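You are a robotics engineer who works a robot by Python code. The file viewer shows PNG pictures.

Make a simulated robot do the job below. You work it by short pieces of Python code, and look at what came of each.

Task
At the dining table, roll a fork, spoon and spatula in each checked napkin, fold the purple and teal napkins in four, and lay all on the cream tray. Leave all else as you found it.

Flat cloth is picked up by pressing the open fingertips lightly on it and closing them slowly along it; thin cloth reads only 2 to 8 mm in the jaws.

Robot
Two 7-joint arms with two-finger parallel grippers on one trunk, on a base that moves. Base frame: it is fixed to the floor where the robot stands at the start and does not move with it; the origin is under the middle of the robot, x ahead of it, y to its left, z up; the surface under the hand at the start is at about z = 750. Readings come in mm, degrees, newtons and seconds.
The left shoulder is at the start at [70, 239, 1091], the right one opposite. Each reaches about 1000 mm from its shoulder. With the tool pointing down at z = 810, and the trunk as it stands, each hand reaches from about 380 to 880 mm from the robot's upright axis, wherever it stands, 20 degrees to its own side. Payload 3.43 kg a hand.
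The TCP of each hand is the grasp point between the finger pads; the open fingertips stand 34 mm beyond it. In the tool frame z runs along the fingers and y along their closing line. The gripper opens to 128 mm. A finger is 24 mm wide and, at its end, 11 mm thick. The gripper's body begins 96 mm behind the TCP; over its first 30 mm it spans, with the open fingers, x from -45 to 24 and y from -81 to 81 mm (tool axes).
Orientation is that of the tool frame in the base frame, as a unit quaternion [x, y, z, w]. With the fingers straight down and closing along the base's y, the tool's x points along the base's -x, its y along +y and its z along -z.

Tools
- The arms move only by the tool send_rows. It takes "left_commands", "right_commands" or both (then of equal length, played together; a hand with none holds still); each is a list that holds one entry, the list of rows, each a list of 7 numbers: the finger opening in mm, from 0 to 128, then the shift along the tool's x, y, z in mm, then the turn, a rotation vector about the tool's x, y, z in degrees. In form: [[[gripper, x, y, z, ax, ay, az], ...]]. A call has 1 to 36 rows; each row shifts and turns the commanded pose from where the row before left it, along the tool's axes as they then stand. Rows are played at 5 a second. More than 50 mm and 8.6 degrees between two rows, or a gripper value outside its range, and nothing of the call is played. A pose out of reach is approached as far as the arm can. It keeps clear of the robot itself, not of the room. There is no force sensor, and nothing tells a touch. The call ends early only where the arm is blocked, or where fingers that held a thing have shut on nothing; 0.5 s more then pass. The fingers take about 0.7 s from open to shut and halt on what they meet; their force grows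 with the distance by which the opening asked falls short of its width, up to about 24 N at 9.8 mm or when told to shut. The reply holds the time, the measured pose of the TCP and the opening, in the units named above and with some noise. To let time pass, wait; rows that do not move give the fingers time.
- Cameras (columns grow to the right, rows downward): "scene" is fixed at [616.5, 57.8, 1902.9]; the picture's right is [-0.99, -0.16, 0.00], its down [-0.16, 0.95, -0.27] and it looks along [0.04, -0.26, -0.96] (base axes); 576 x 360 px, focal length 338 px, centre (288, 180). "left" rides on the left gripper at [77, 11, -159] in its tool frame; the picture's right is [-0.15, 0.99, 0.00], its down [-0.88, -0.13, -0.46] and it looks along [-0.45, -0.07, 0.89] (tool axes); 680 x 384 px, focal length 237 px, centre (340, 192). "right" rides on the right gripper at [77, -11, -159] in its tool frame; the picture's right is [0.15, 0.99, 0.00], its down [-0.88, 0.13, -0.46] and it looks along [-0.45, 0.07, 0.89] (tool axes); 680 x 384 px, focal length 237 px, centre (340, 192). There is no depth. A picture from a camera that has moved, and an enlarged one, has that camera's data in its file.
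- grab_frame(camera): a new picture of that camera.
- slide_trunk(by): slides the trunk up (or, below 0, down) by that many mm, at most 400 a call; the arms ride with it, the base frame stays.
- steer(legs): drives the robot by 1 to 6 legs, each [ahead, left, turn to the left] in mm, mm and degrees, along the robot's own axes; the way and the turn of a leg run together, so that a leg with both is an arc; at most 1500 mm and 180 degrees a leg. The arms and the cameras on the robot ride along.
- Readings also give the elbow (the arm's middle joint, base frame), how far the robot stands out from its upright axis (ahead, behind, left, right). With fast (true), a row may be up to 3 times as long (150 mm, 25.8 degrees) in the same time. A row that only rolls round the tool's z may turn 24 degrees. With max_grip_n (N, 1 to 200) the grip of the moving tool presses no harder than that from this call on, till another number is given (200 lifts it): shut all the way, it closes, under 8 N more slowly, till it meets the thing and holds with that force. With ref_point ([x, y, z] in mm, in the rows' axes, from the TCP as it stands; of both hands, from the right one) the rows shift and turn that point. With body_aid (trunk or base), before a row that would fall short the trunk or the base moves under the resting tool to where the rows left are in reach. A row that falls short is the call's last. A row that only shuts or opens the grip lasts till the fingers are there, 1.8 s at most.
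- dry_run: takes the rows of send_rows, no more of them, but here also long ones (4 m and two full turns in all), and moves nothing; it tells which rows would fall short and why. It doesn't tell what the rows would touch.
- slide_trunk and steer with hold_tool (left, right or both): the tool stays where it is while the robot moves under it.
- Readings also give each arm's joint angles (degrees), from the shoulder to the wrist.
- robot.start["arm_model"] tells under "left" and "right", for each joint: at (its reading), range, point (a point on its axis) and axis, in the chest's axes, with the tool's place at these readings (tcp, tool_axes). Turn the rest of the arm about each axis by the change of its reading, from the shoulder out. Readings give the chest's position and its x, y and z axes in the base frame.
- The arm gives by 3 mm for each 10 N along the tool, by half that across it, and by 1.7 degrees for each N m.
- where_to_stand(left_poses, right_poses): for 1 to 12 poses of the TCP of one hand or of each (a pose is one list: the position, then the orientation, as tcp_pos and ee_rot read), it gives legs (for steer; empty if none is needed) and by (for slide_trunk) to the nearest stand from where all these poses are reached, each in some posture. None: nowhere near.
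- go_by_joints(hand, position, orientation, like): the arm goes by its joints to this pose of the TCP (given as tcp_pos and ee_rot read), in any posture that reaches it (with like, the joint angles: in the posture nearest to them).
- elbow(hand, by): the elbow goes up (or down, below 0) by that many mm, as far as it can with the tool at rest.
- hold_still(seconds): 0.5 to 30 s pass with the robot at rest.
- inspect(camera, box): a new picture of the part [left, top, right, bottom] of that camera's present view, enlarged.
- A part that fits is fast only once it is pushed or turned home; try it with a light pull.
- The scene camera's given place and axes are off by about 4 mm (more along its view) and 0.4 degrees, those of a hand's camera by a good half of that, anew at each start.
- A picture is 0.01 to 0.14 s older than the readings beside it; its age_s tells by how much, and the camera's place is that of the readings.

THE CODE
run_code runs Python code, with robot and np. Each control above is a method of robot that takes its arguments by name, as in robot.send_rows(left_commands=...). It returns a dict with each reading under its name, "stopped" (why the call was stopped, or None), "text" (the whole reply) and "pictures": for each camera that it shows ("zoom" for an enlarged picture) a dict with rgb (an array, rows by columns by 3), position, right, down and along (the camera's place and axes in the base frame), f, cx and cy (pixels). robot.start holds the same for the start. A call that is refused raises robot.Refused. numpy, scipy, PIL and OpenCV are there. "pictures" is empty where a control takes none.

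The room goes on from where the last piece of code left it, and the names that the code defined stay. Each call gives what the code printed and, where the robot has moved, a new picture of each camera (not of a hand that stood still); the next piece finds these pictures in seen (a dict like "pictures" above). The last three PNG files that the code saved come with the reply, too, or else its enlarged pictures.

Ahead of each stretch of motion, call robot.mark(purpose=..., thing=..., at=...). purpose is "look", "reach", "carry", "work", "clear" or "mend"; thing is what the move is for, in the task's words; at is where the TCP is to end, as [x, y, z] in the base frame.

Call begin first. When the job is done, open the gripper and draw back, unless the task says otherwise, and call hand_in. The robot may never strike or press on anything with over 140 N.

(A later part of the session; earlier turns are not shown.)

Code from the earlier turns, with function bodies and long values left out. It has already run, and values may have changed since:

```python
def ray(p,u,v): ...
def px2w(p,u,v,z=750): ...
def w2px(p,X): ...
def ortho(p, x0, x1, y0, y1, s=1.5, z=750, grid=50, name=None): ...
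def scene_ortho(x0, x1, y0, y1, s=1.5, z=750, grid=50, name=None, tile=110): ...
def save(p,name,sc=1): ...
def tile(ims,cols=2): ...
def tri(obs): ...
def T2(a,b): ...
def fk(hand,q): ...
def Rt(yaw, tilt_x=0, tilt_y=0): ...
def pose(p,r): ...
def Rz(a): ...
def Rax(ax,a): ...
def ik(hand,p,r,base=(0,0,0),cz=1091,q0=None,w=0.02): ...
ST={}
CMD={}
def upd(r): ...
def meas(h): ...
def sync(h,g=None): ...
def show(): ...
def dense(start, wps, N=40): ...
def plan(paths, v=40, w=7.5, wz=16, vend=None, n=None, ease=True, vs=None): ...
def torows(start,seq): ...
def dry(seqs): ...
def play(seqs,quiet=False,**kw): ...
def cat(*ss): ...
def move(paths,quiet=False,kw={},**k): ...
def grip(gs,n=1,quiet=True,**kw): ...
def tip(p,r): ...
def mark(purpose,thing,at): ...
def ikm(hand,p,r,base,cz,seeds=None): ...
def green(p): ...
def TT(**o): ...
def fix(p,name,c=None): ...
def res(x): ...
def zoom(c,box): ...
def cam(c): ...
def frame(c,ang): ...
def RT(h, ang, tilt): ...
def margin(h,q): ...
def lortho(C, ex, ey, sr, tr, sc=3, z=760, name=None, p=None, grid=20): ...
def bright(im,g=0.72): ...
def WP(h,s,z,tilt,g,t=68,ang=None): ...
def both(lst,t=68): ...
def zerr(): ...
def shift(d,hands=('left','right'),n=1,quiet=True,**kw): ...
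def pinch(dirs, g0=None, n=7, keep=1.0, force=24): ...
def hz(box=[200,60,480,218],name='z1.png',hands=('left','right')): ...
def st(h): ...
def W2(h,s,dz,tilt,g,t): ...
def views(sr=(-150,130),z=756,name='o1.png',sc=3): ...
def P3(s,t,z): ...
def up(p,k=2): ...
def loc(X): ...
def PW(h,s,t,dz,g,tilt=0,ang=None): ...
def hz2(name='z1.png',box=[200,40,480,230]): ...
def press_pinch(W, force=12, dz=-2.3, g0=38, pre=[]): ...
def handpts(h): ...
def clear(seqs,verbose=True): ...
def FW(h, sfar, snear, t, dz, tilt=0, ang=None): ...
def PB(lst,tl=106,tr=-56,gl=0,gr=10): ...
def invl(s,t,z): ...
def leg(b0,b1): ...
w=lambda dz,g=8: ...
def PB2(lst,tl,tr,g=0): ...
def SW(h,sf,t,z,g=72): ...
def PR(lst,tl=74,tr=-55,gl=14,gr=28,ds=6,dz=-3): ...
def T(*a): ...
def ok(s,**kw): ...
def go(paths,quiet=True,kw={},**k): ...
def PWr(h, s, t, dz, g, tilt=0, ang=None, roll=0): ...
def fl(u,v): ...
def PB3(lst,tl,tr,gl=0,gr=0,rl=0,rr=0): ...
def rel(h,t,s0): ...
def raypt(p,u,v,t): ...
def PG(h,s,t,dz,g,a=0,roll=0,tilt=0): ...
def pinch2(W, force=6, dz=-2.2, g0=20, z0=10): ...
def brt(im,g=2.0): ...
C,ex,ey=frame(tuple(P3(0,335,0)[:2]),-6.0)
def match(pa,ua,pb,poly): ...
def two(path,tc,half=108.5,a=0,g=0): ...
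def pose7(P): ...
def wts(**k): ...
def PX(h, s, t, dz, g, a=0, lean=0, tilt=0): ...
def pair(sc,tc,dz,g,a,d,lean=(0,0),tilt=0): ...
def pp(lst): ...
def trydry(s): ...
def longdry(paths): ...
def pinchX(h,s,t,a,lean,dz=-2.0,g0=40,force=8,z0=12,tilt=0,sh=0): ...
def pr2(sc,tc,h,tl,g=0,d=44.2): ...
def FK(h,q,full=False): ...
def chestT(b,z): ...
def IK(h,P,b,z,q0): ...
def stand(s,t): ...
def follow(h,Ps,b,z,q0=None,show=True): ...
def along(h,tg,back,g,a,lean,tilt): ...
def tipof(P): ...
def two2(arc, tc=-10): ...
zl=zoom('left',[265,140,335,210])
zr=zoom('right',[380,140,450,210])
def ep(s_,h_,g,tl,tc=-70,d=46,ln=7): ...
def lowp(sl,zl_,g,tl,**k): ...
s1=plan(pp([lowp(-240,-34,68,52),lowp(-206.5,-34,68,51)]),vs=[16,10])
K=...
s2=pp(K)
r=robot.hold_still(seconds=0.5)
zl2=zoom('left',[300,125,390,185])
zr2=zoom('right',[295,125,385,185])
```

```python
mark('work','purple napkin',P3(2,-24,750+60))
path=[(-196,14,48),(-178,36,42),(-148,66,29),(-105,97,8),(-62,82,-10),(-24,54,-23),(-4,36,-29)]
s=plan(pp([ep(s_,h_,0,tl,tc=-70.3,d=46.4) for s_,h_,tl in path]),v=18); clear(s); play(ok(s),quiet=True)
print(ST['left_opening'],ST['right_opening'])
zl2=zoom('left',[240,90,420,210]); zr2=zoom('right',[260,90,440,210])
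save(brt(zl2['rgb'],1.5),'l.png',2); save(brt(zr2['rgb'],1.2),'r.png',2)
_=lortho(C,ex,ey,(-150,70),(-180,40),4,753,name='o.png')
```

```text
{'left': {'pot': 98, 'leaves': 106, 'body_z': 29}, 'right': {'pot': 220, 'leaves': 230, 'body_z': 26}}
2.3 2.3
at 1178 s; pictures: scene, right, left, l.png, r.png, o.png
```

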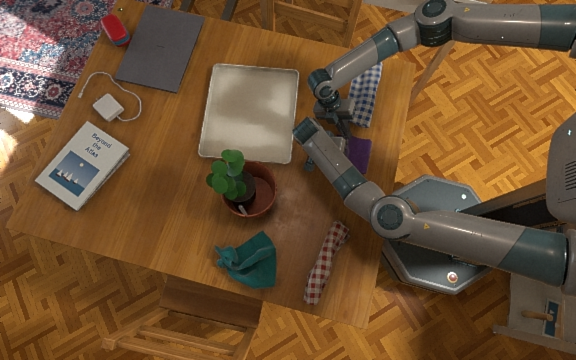

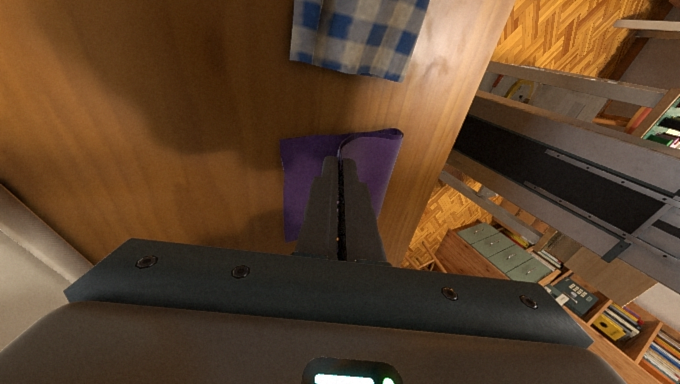

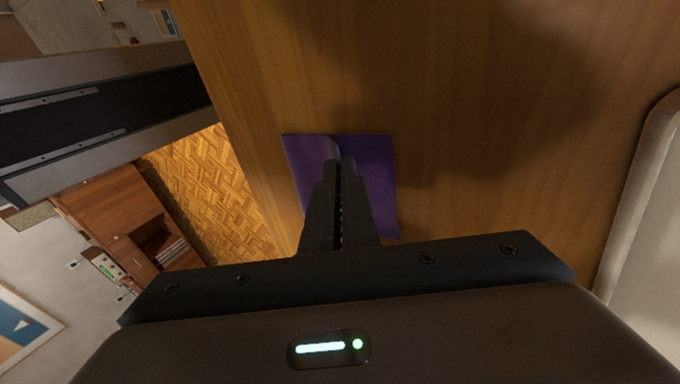

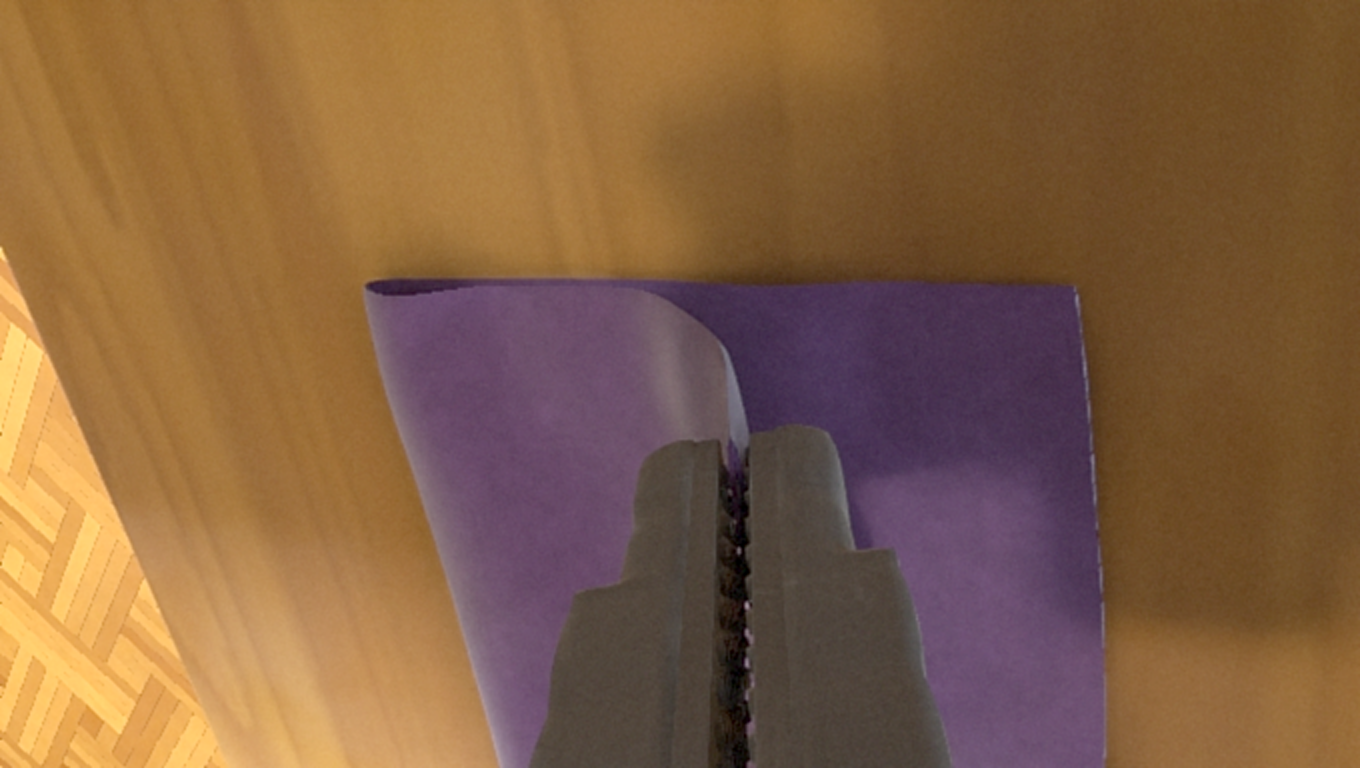

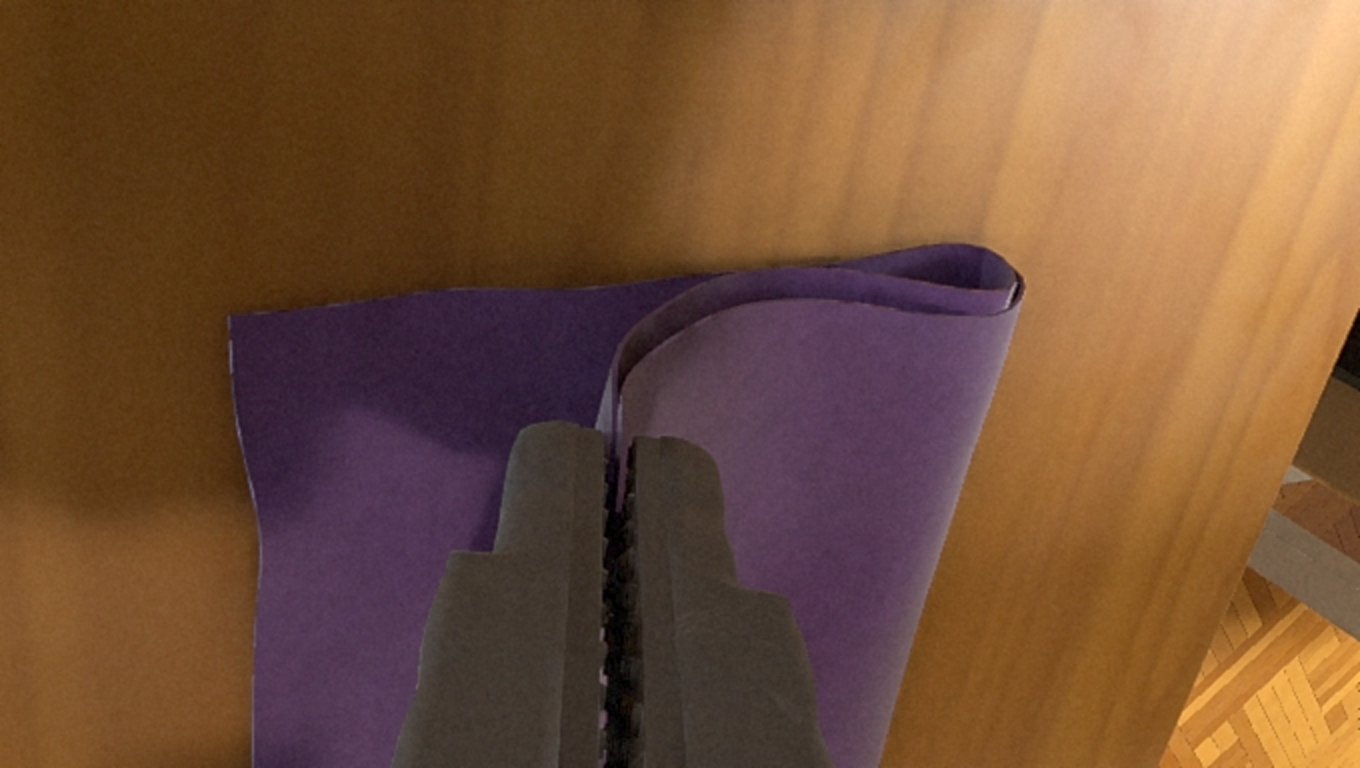

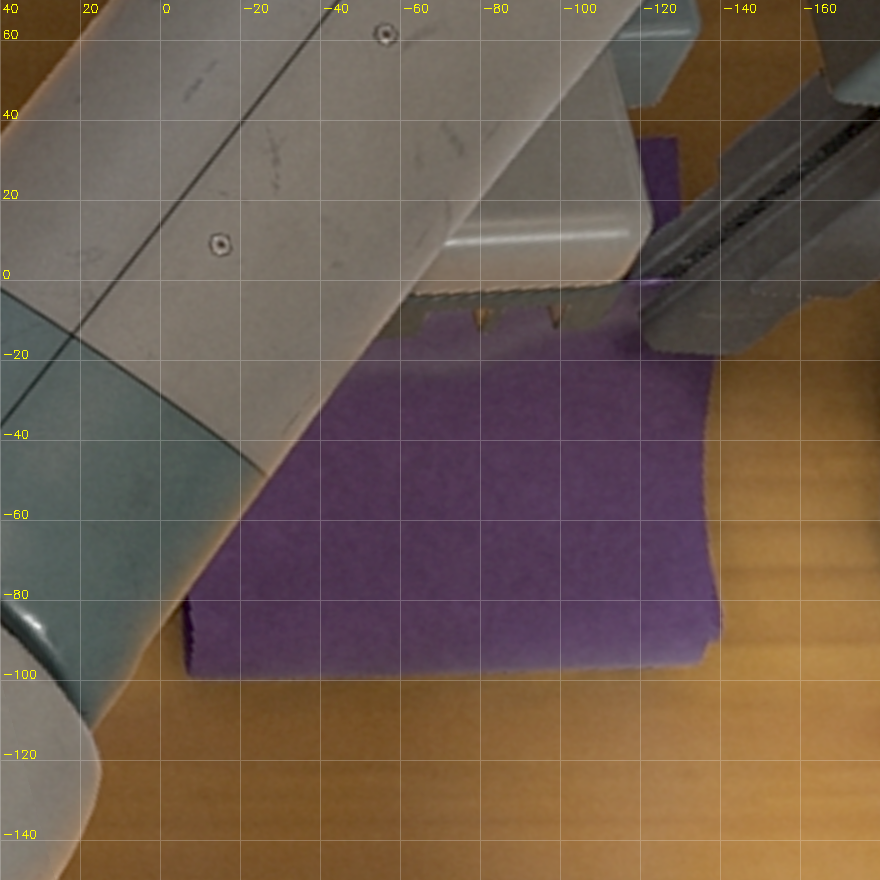

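```python
s=plan({'left':[PX('left',8,-23,25,0,0,7,-30),PX('left',11,-23,20,0,0,7,-30)],'right':[PX('right',10,-115.8,25,0,0,7,-30),PX('right',14,-115.8,20,0,0,7,-30)]},v=8)
s2=plan({'left':[PX('left',14,-23,23,24,0,7,-29)],'right':[PX('right',17,-115.8,23,24,0,7,-29)]},n=3)
play(ok(cat(s,s2)),quiet=True,max_grip_n=20)
mark('clear','purple napkin',P3(-40,-23,750+34+50))
s=plan({'left':[PX('left',20,-23,45,24,0,7,-22),PX('left',-10,-23,60,18,0,7,-8),PX('left',-60,-23,45,8,0,7,0)],'right':[PX('right',23,-116,45,24,0,7,-22),PX('right',-8,-116,60,18,0,7,-8),PX('right',-60,-116,45,8,0,7,0)]},v=24); play(ok(s),quiet=True)
zl2=zoom('left',[260,90,460,220]); zr2=zoom('right',[220,90,420,220])
save(brt(zl2['rgb'],1.5),'l.png',2); save(brt(zr2['rgb'],1.2),'r.png',2)
a_=lortho(C,ex,ey,(-130,70),(-160,20),4,755,p=cam('left')); b_=lortho(C,ex,ey,(-130,70),(-160,20),4,753,p=cam('right')); save(tile([a_,b_]),'o.png')
```

```text
at 1184 s; pictures: scene, right, left, l.png, r.png, o.png
```

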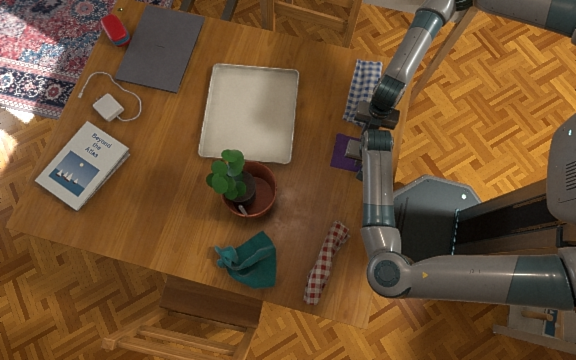

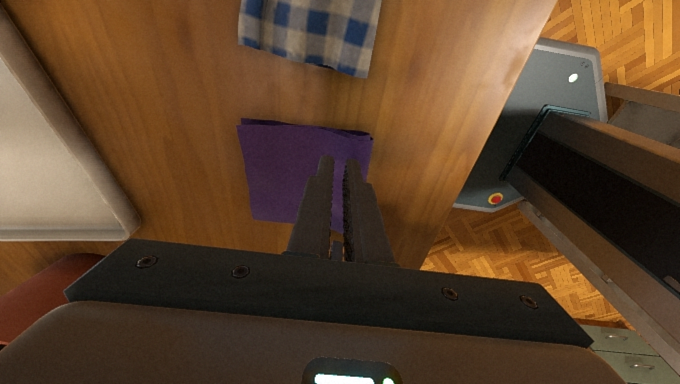

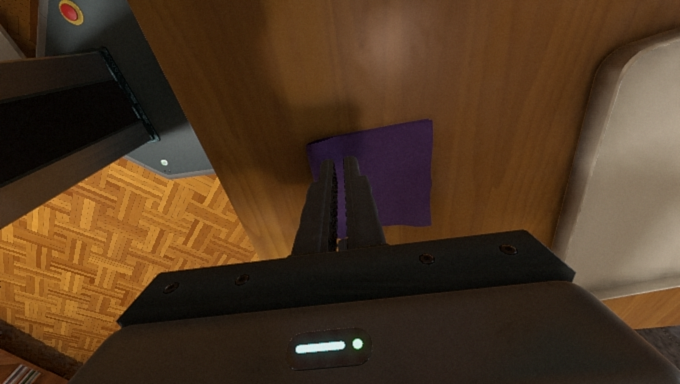

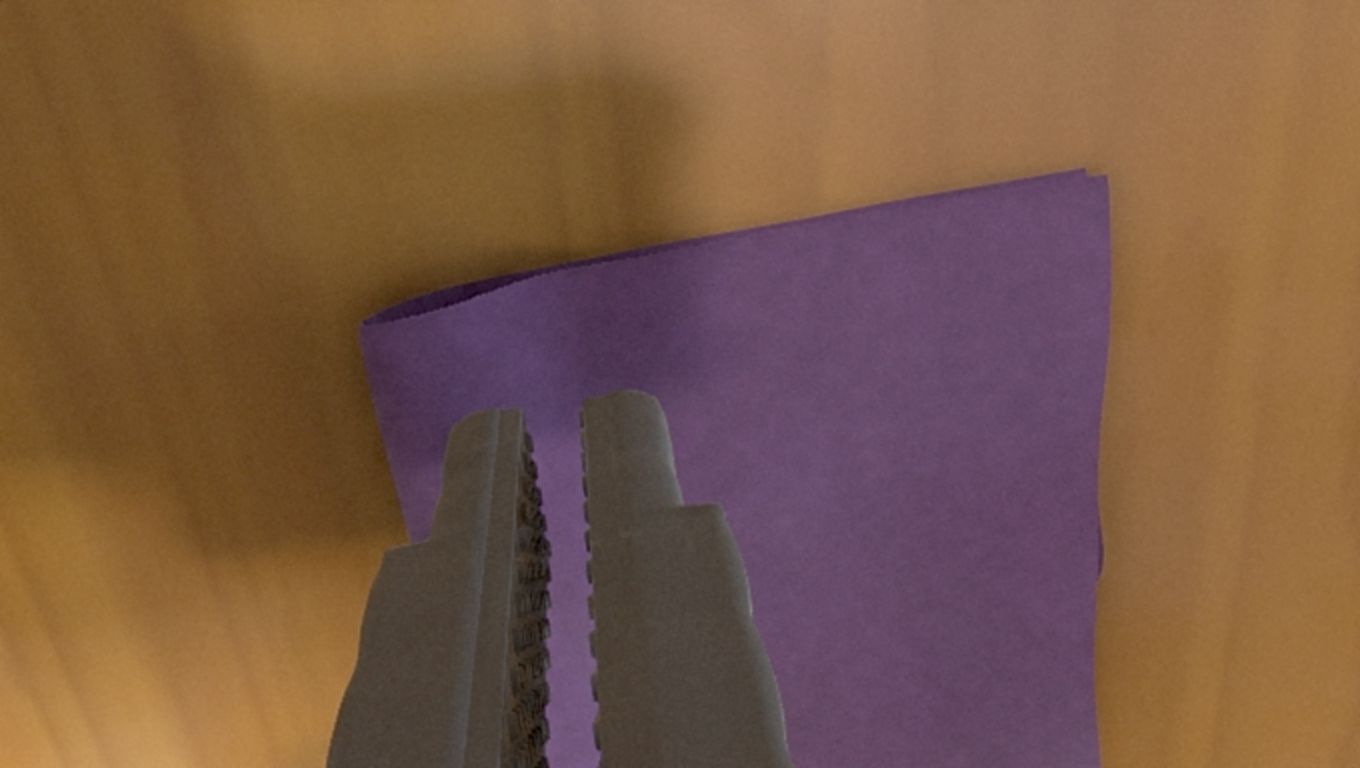

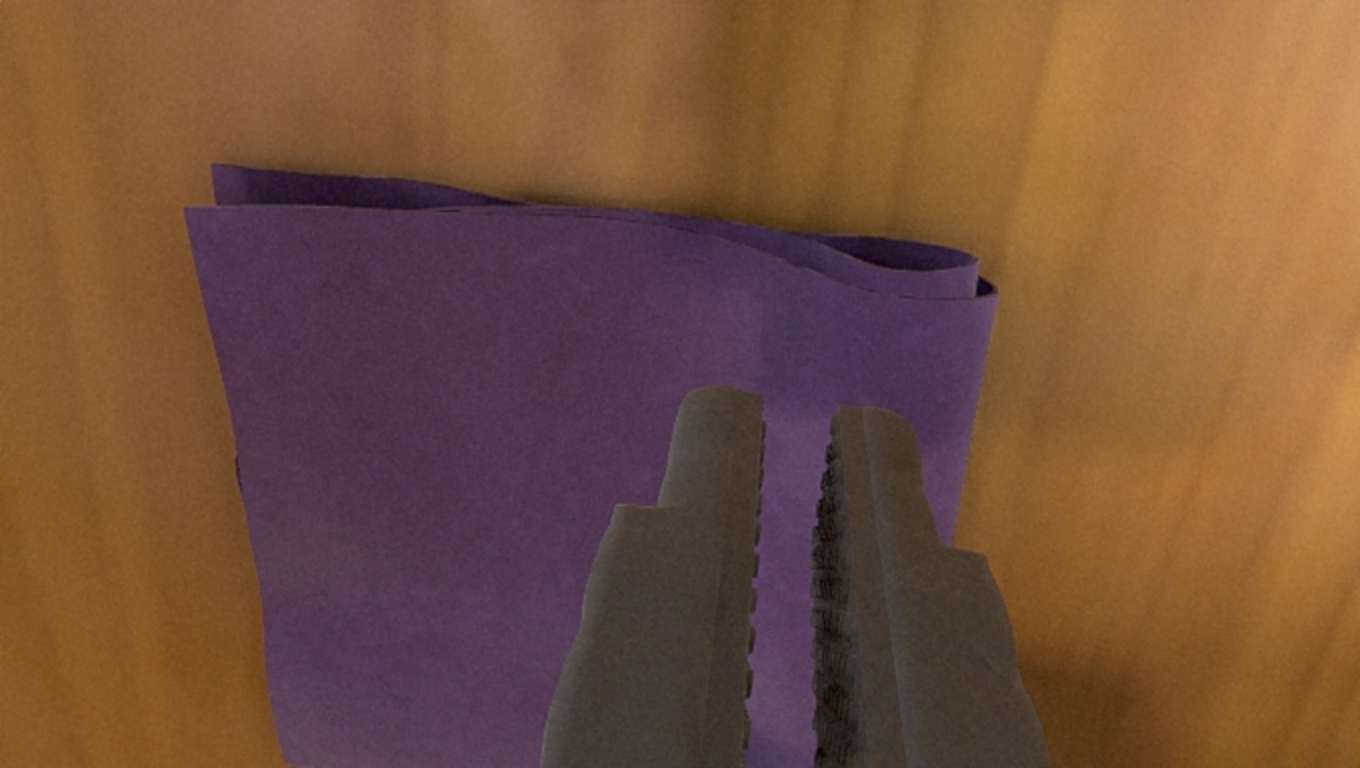

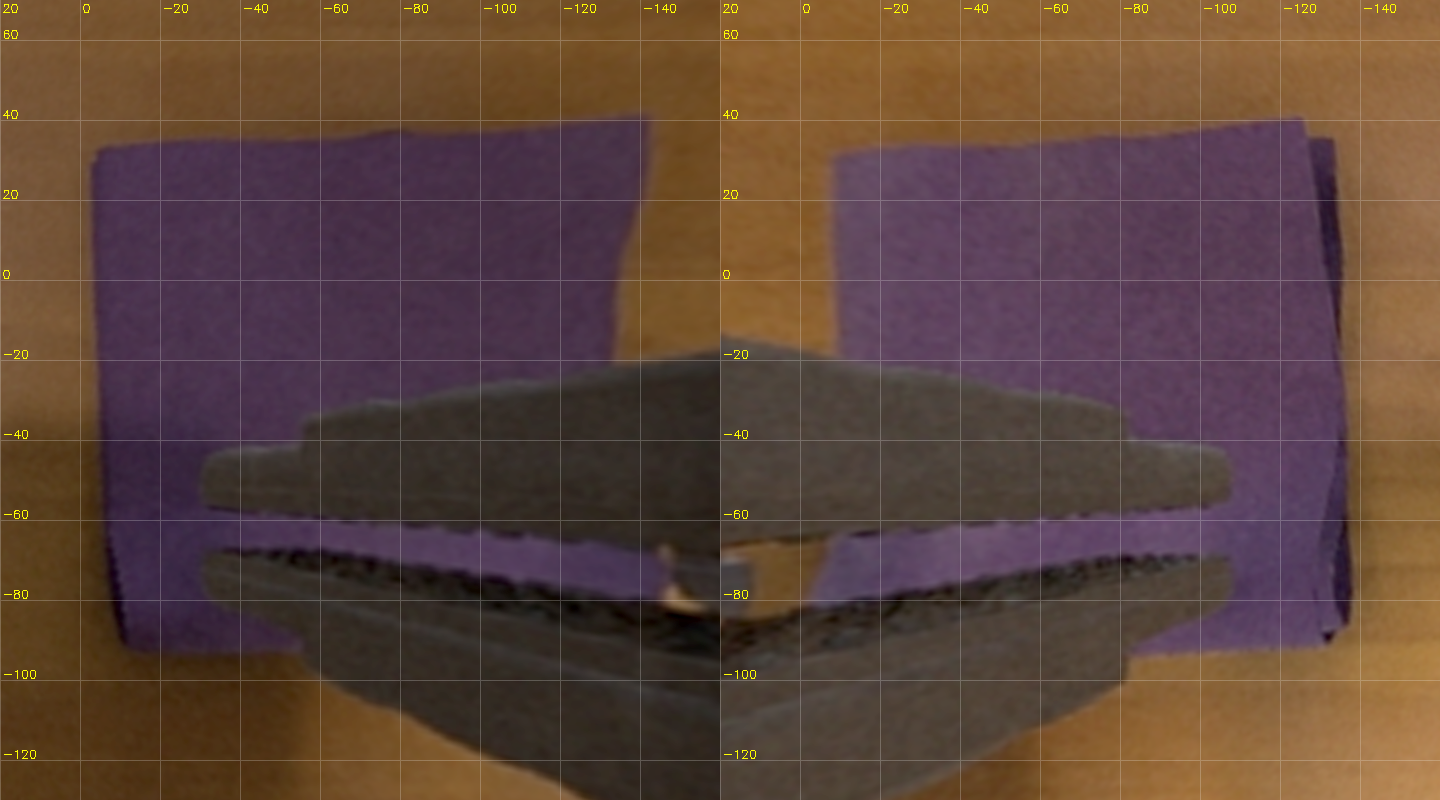

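```python
mark('work','purple napkin',P3(-67,-23,750+36))
def sp(s_,dzl,dzr,g=28): return {'left':PX('left',s_,-24,dzl,g,0,6),'right':PX('right',s_,-116,dzr,g,0,6)}
s=plan(pp([sp(-66,18,18),sp(-66,6,7),sp(-66,1.6,2.4)]),vs=[18,7,4]); play(ok(s),quiet=True); print(zerr())
mark('carry','purple napkin',P3(-200,-24,750+36))
s=plan(pp([sp(-96,1.6,2.4)]),v=7); play(ok(s),quiet=True); print(zerr())
a_=lortho(C,ex,ey,(-160,40),(-160,20),4,755,p=cam('left')); b_=lortho(C,ex,ey,(-160,40),(-160,20),4,753,p=cam('right')); save(tile([a_,b_]),'o.png')
```

```text
{'left': (np.float64(754.9), np.float64(2.0)), 'right': (np.float64(752.8), np.float64(2.4))}
{'left': (np.float64(754.3), np.float64(1.4)), 'right': (np.float64(751.8), np.float64(1.4))}
at 1189 s; pictures: scene, right, left, o.png
```

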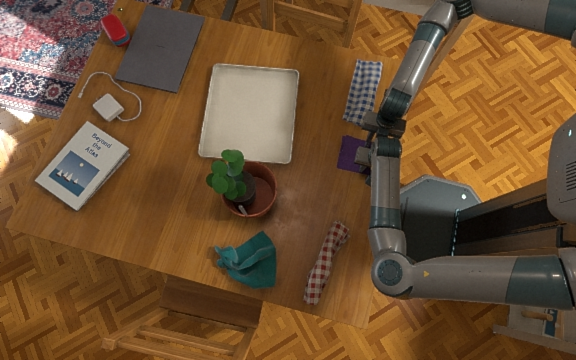

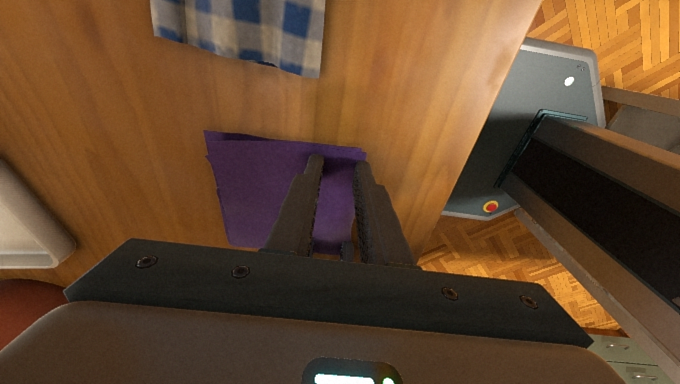

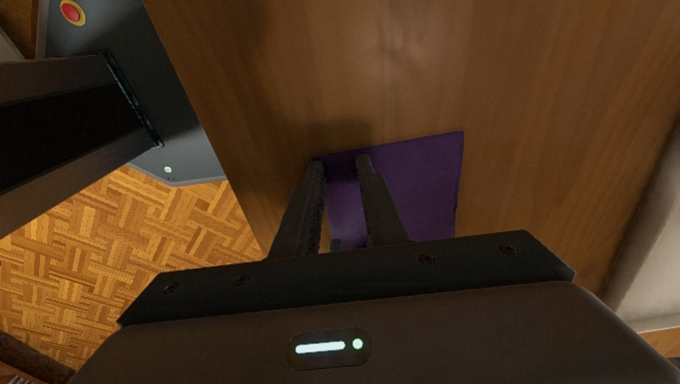

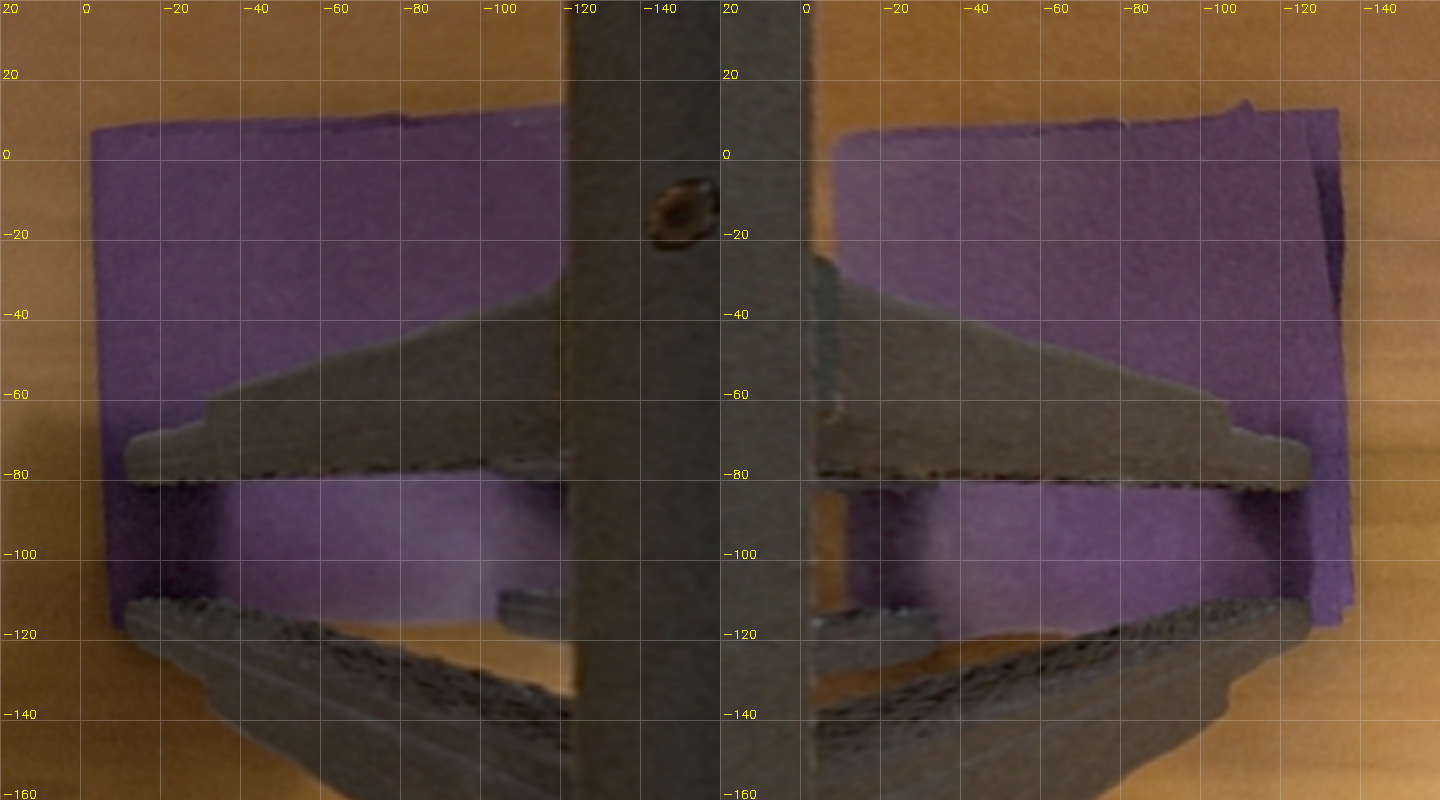

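```python
def sp(s_,dzl,dzr,g=28,dt=0): return {'left':PX('left',s_,-24+dt,dzl,g,0,6),'right':PX('right',s_,-116+dt,dzr,g,0,6)}
s=plan(pp([sp(-150,1.5,2.2,dt=-18),sp(-203,1.5,2.2,dt=-32)]),v=11); play(ok(s),quiet=True); print(zerr())
a_=lortho(C,ex,ey,(-250,-60),(-190,-10),4,755,p=cam('left')); b_=lortho(C,ex,ey,(-250,-60),(-190,-10),4,753,p=cam('right')); save(tile([a_,b_]),'o.png')
_=scene_ortho(600,920,-130,190,3,752,50,'t.png')
```

```text
{'left': (np.float64(753.7), np.float64(0.9)), 'right': (np.float64(751.7), np.float64(1.5))}
at 1193 s; pictures: scene, right, left, o.png, t.png
```

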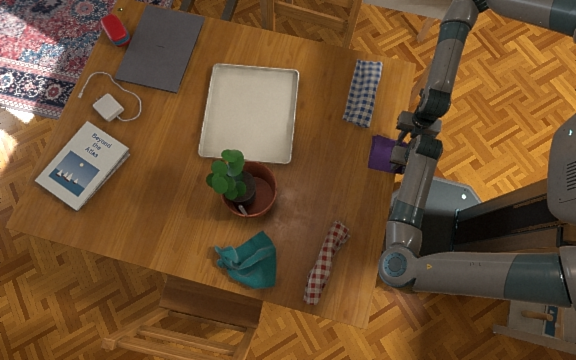

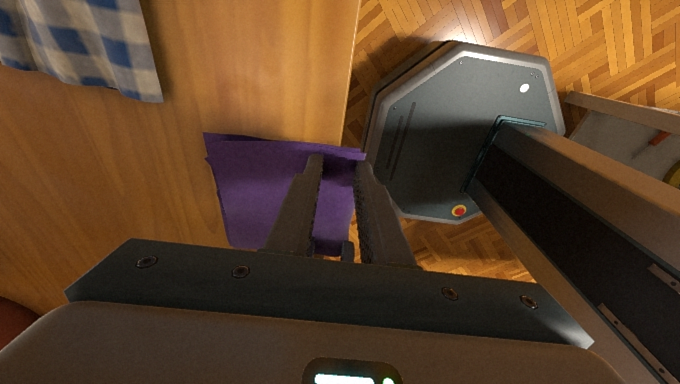

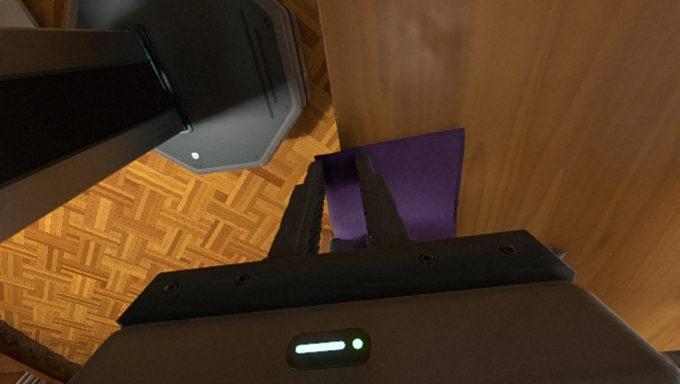

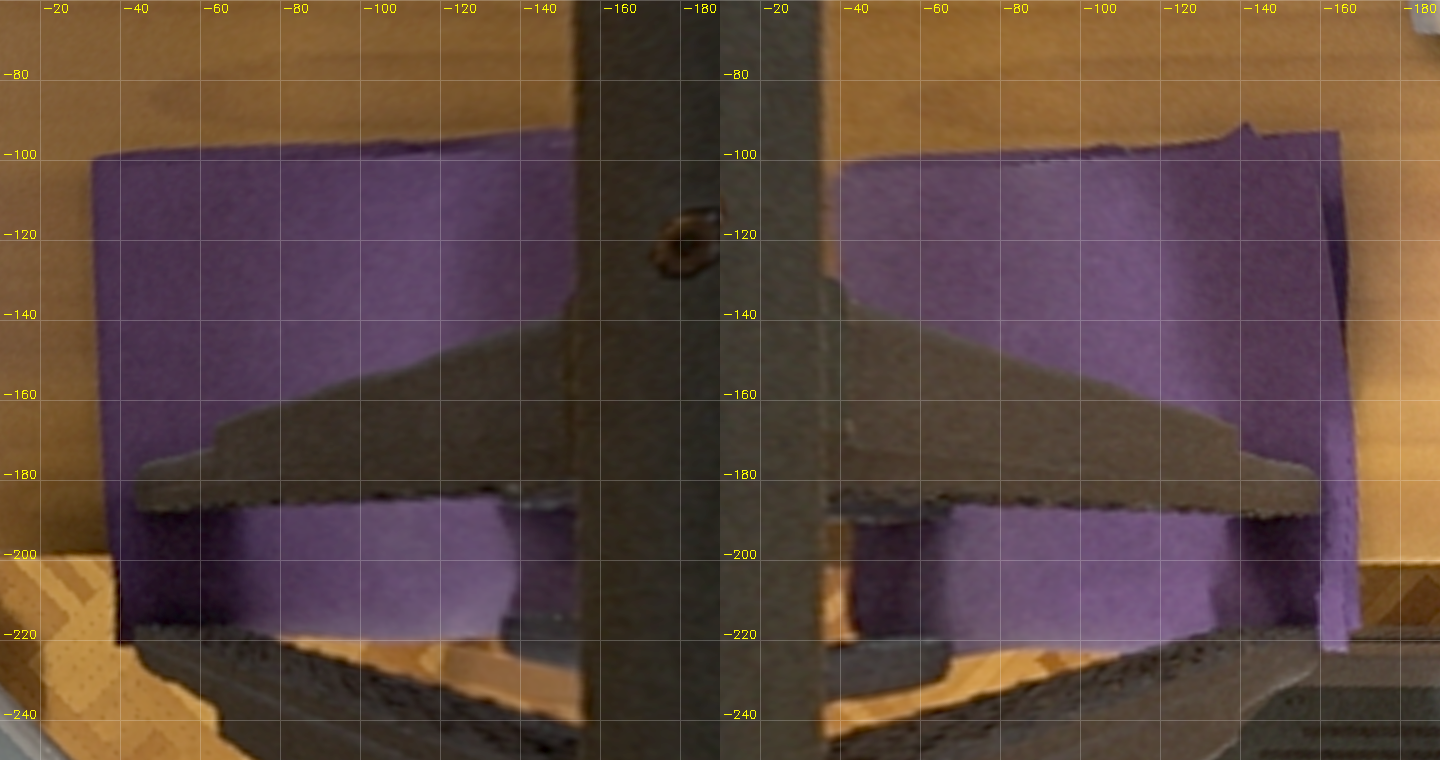

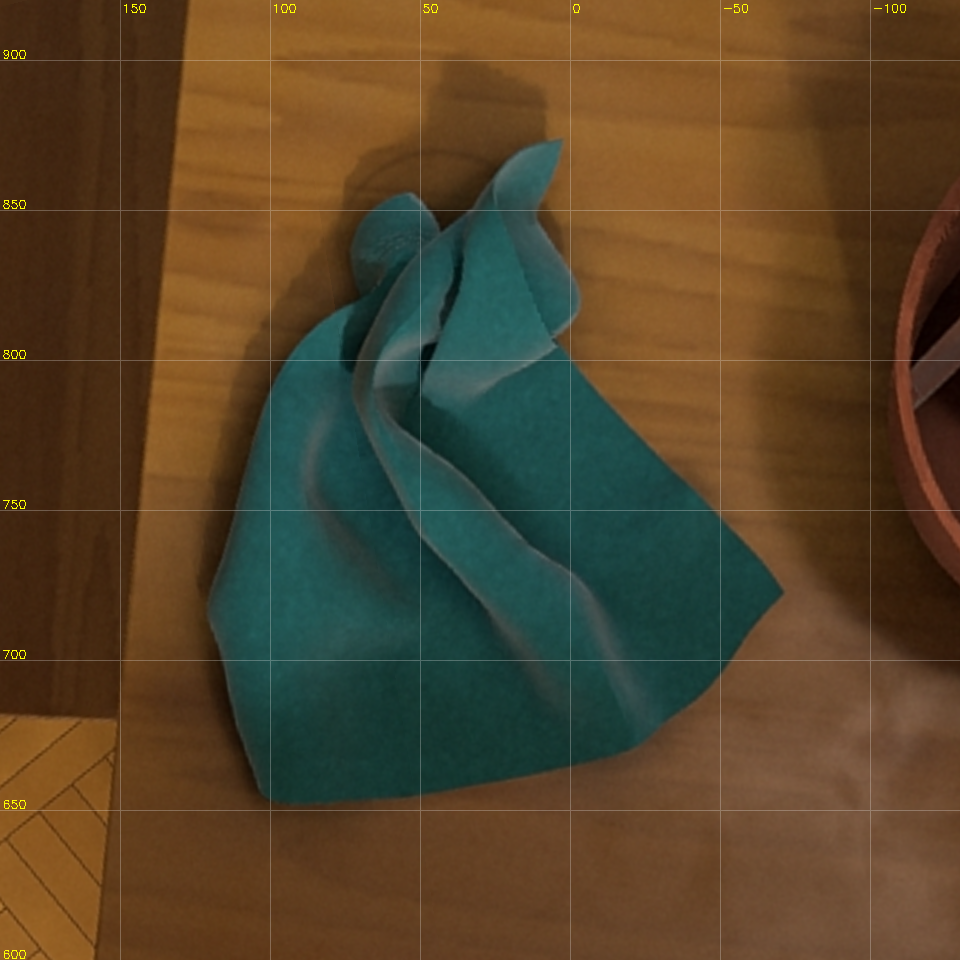

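```python
mark('clear','purple napkin',P3(-120,60,750+34+260))
s=plan({'left':[PX('left',-203,-56,30,30,0,6),PX('left',-175,-10,150,34,15,4),PX('left',-90,90,275,38,55,0)],'right':[PX('right',-203,-148,30,30,0,6),PX('right',-170,-185,150,34,0,8),PX('right',-100,-240,275,40,0,14)]},vs=[16,40,44]); play(ok(s),quiet=True)
_=lortho(C,ex,ey,(-250,-60),(-190,-10),4,755,name='o.png')
r=robot.slide_trunk(by=-145); upd(r); sync('left',38); sync('right',40); print(ST['chest position'],loc(ST['left_tcp_pos']),loc(ST['right_tcp_pos']))
cn=loc([722,-71,750])[:2]; print(cn)
e1=np.array([np.cos(np.radians(48)),np.sin(np.radians(48))]); e2=np.array([np.cos(np.radians(146)),np.sin(np.radians(146))]); n1=np.array([-e1[1],e1[0]])
pc=cn+13*e1+27*n1; print(pc)
for ln,tl in ((0,0),(6,0),(10,0)):
    s={'left':[PX('left',60,240,140,38,110,0),PX('left',*pc,60,38,138,ln,tl),PX('left',*pc,0,38,138,ln,tl)]}
    print(ln,tl,trydry(s)[:200]); clear(s)
```

```text
[-76.9, -269.6, 1181.2] [-90.1  90.1 166.7] [-100.3 -248.3  162.9]
[197.4 281.6]
[186.03378759 309.3274091 ]
0 0 every row is in reach
{'left': {'pot': 12, 'leaves': 5, 'body_z': 132}}
6 0 every row is in reach
{'left': {'pot': 8, 'leaves': 0, 'body_z': 128}}
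10 0 every row is in reach
{'left': {'pot': 5, 'leaves': 3, 'body_z': 125}}
at 1198 s; pictures: scene, right, left, o.png
```

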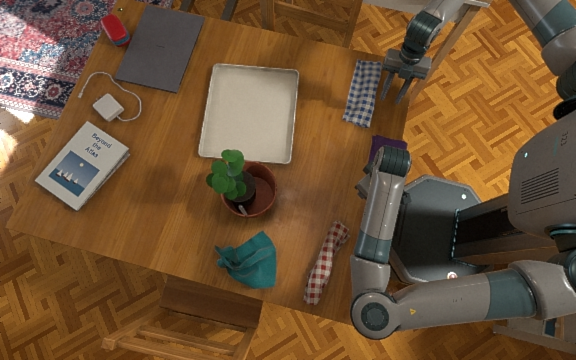

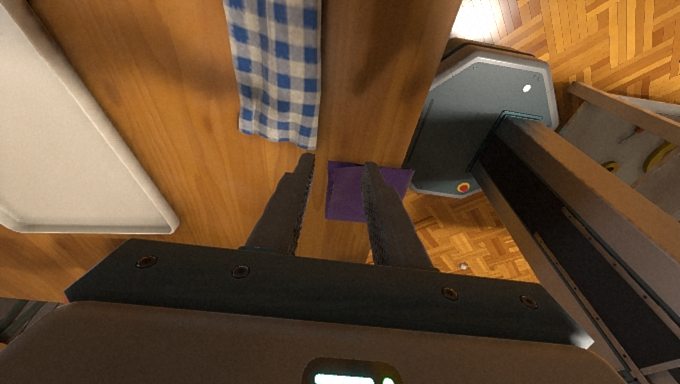

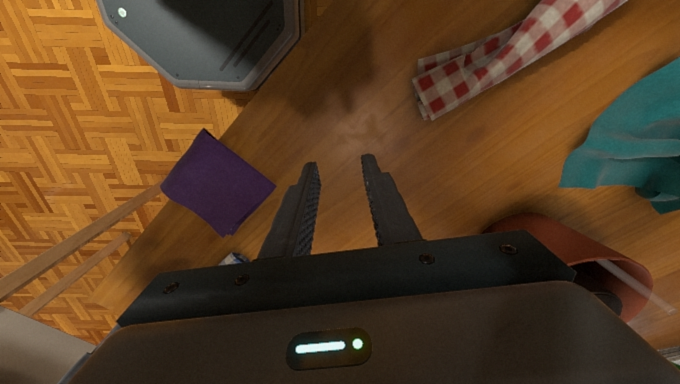

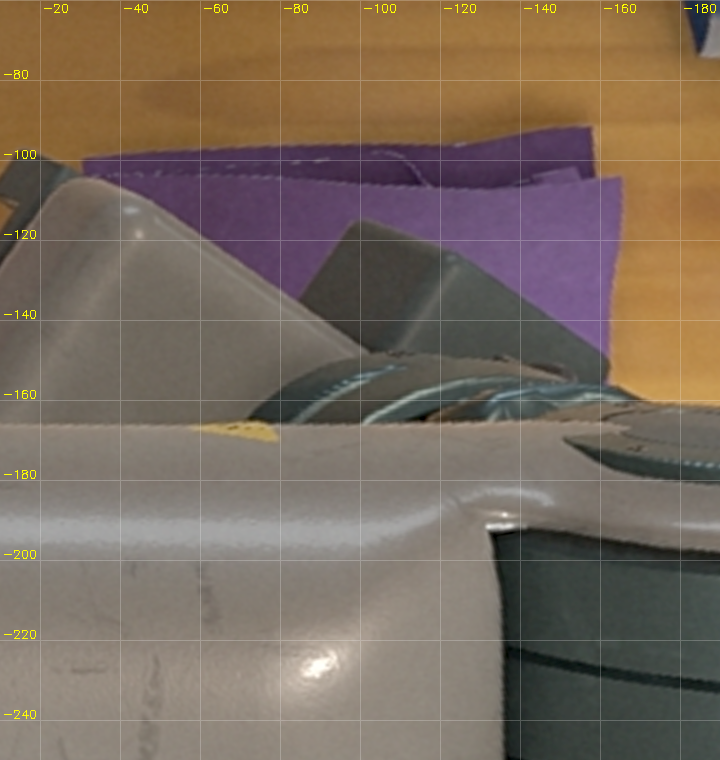

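```python
n2=np.array([e2[1],-e2[0]]); pc=cn+13*e2+27*n2; print(pc)
mark('reach','teal napkin',P3(*pc,750+34))
s=plan({'left':[PX('left',30,240,125,38,55,2),PX('left',150,305,85,38,55,3),PX('left',*pc,38,38,55,3)]},v=36); clear(s); play(ok(s),quiet=True)
_=lortho(C,ex,ey,(100,330),(250,480),4,752,name='o.png',p=cam('left'))
save(brt(cam('left')['rgb'],1.3),'l.png',2)
save(brt(zoom('right',[310,145,430,235])['rgb'],1.3),'r.png',2)
```

```text
[201.72071995 311.2535222 ]
{'left': {'pot': 37, 'leaves': 31, 'body_z': 168}}
at 1201 s; pictures: scene, left, o.png, l.png, r.png
```

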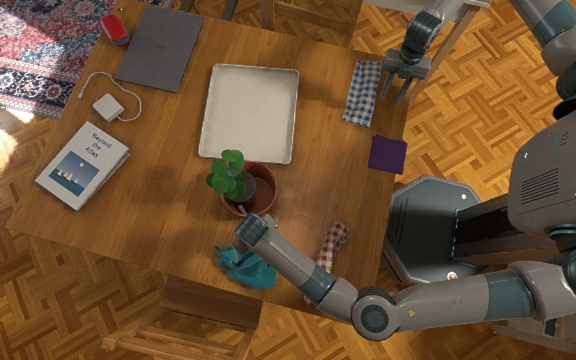

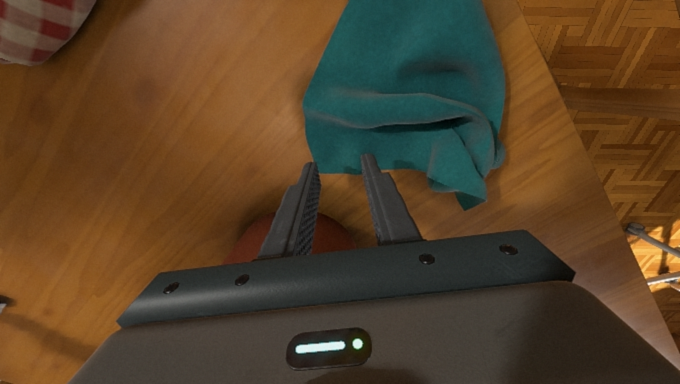

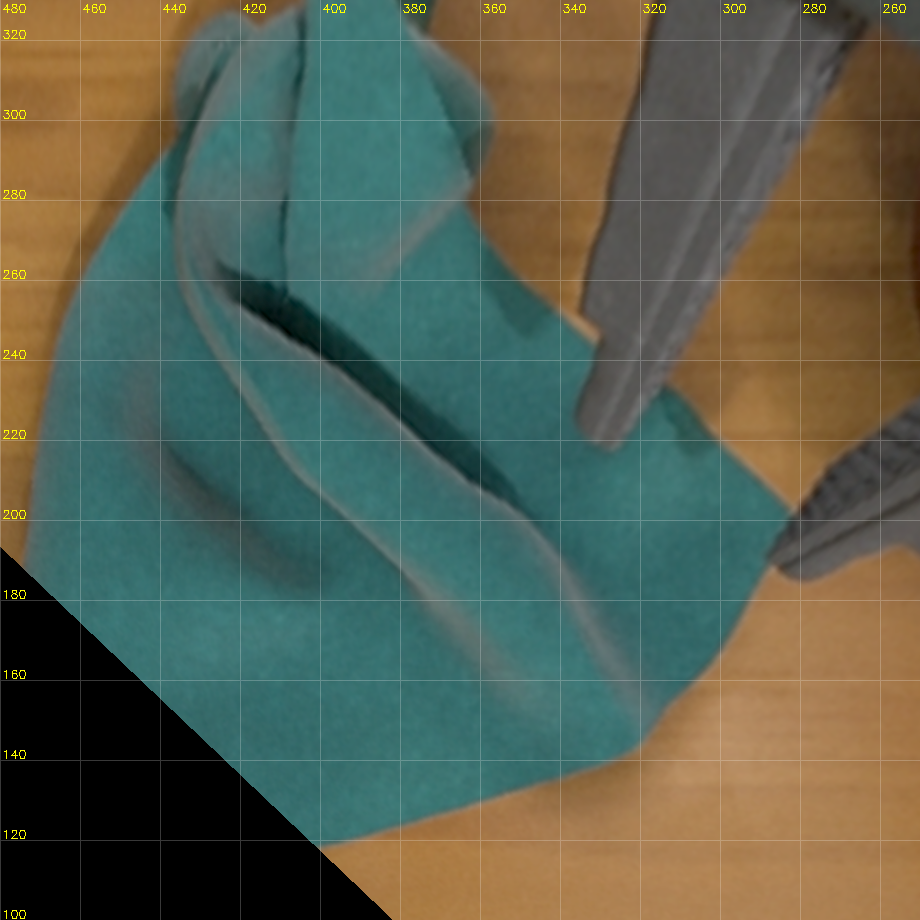

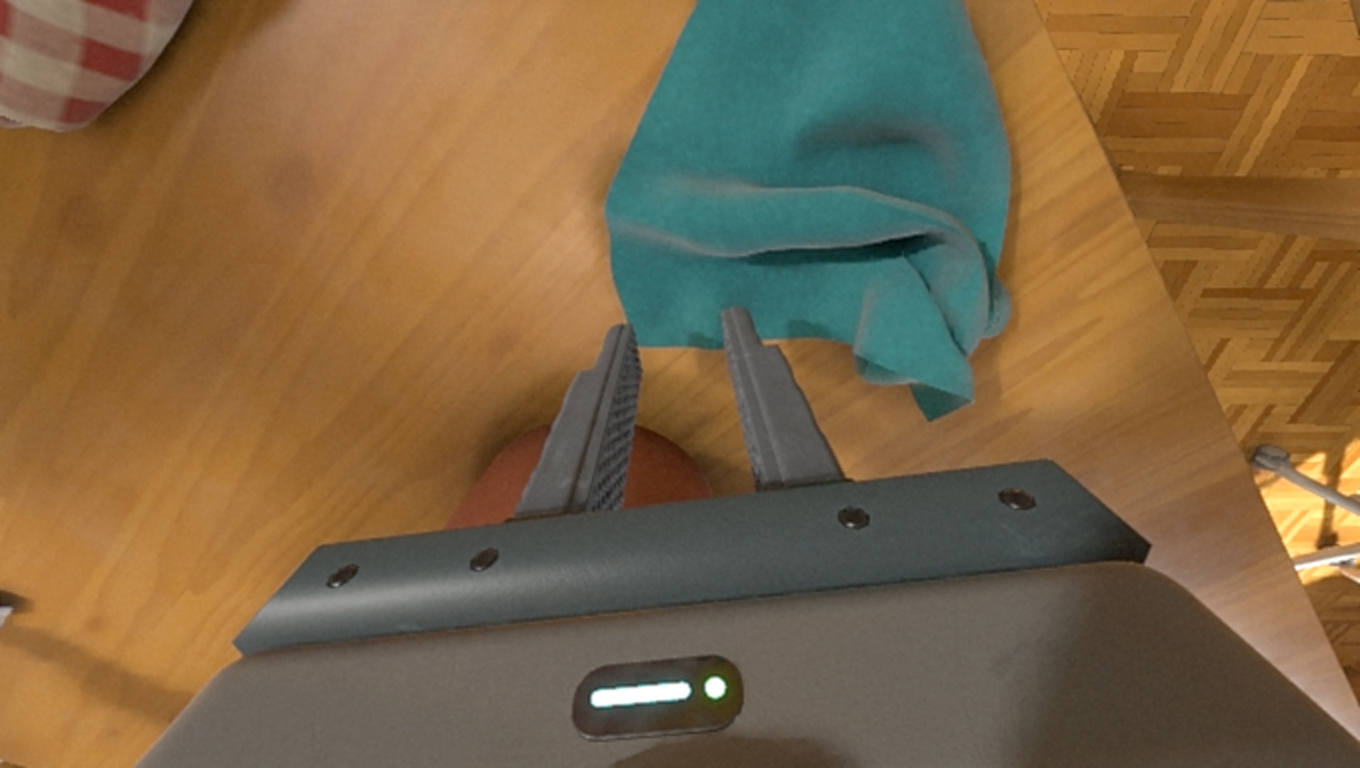

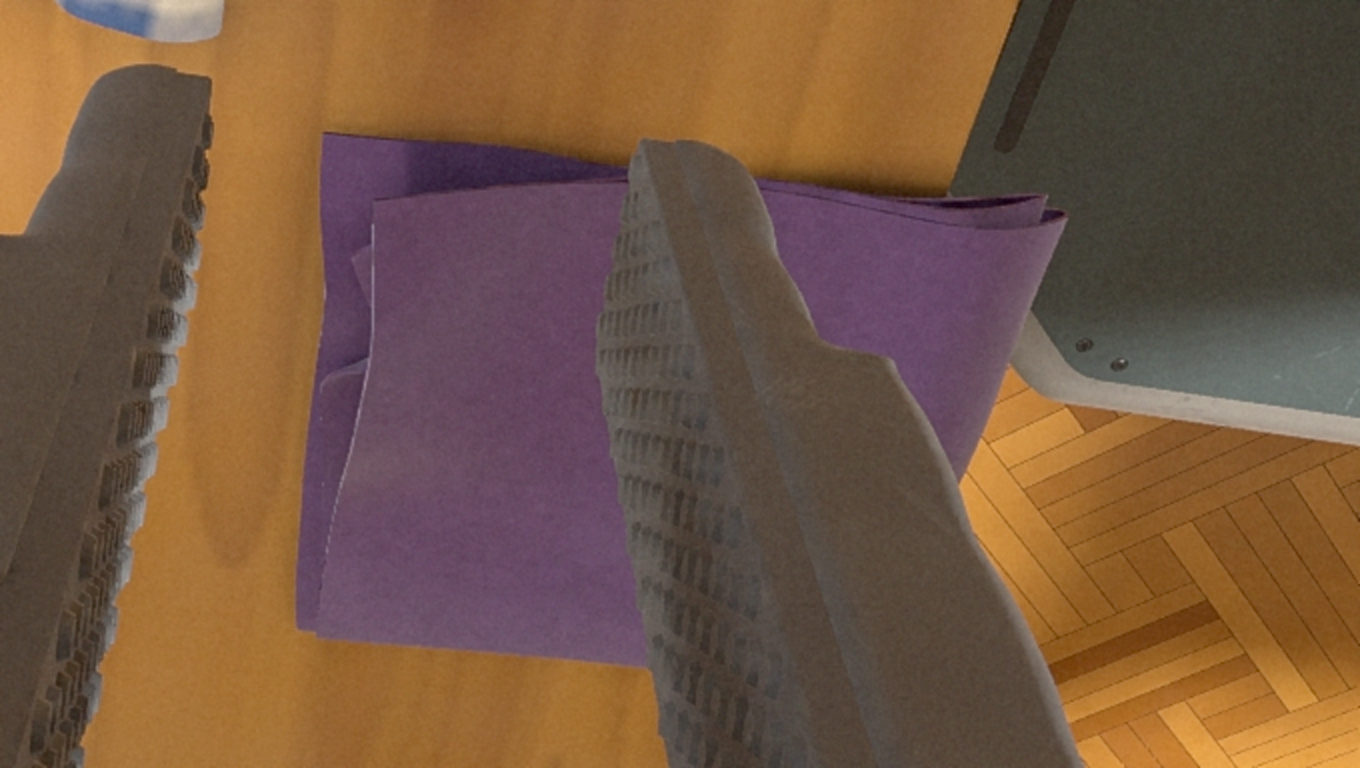

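```python
c_=clear({'left':[PX('left',202,311.5,-2,38,56,3)]}); assert c_['left']['pot']>10 and c_['left']['leaves']>10
pinchX('left',202,311.5,56,3,dz=-1.8,g0=38,force=7,z0=14)
r=robot.hold_still(seconds=0.5); upd(r); print(ST['left_opening'])
s=plan({'left':[PX('left',200,314,25,0,56,3),PX('left',185,330,90,0,52,3)]},v=22); clear(s); play(ok(s),quiet=True)
print(ST['left_opening'])
save(brt(cam('left')['rgb'],1.3),'l.png',2)
```

```text
{'left': {'pot': 17, 'leaves': 30, 'body_z': 128}}
{'left': (np.float64(752.7), np.float64(3.0)), 'right': (np.float64(878.1), np.float64(-0.8))} 2.3 39.9
2.3
{'left': {'pot': 27, 'leaves': 31, 'body_z': 140}}
2.3
at 1208 s; pictures: scene, left, l.png
```

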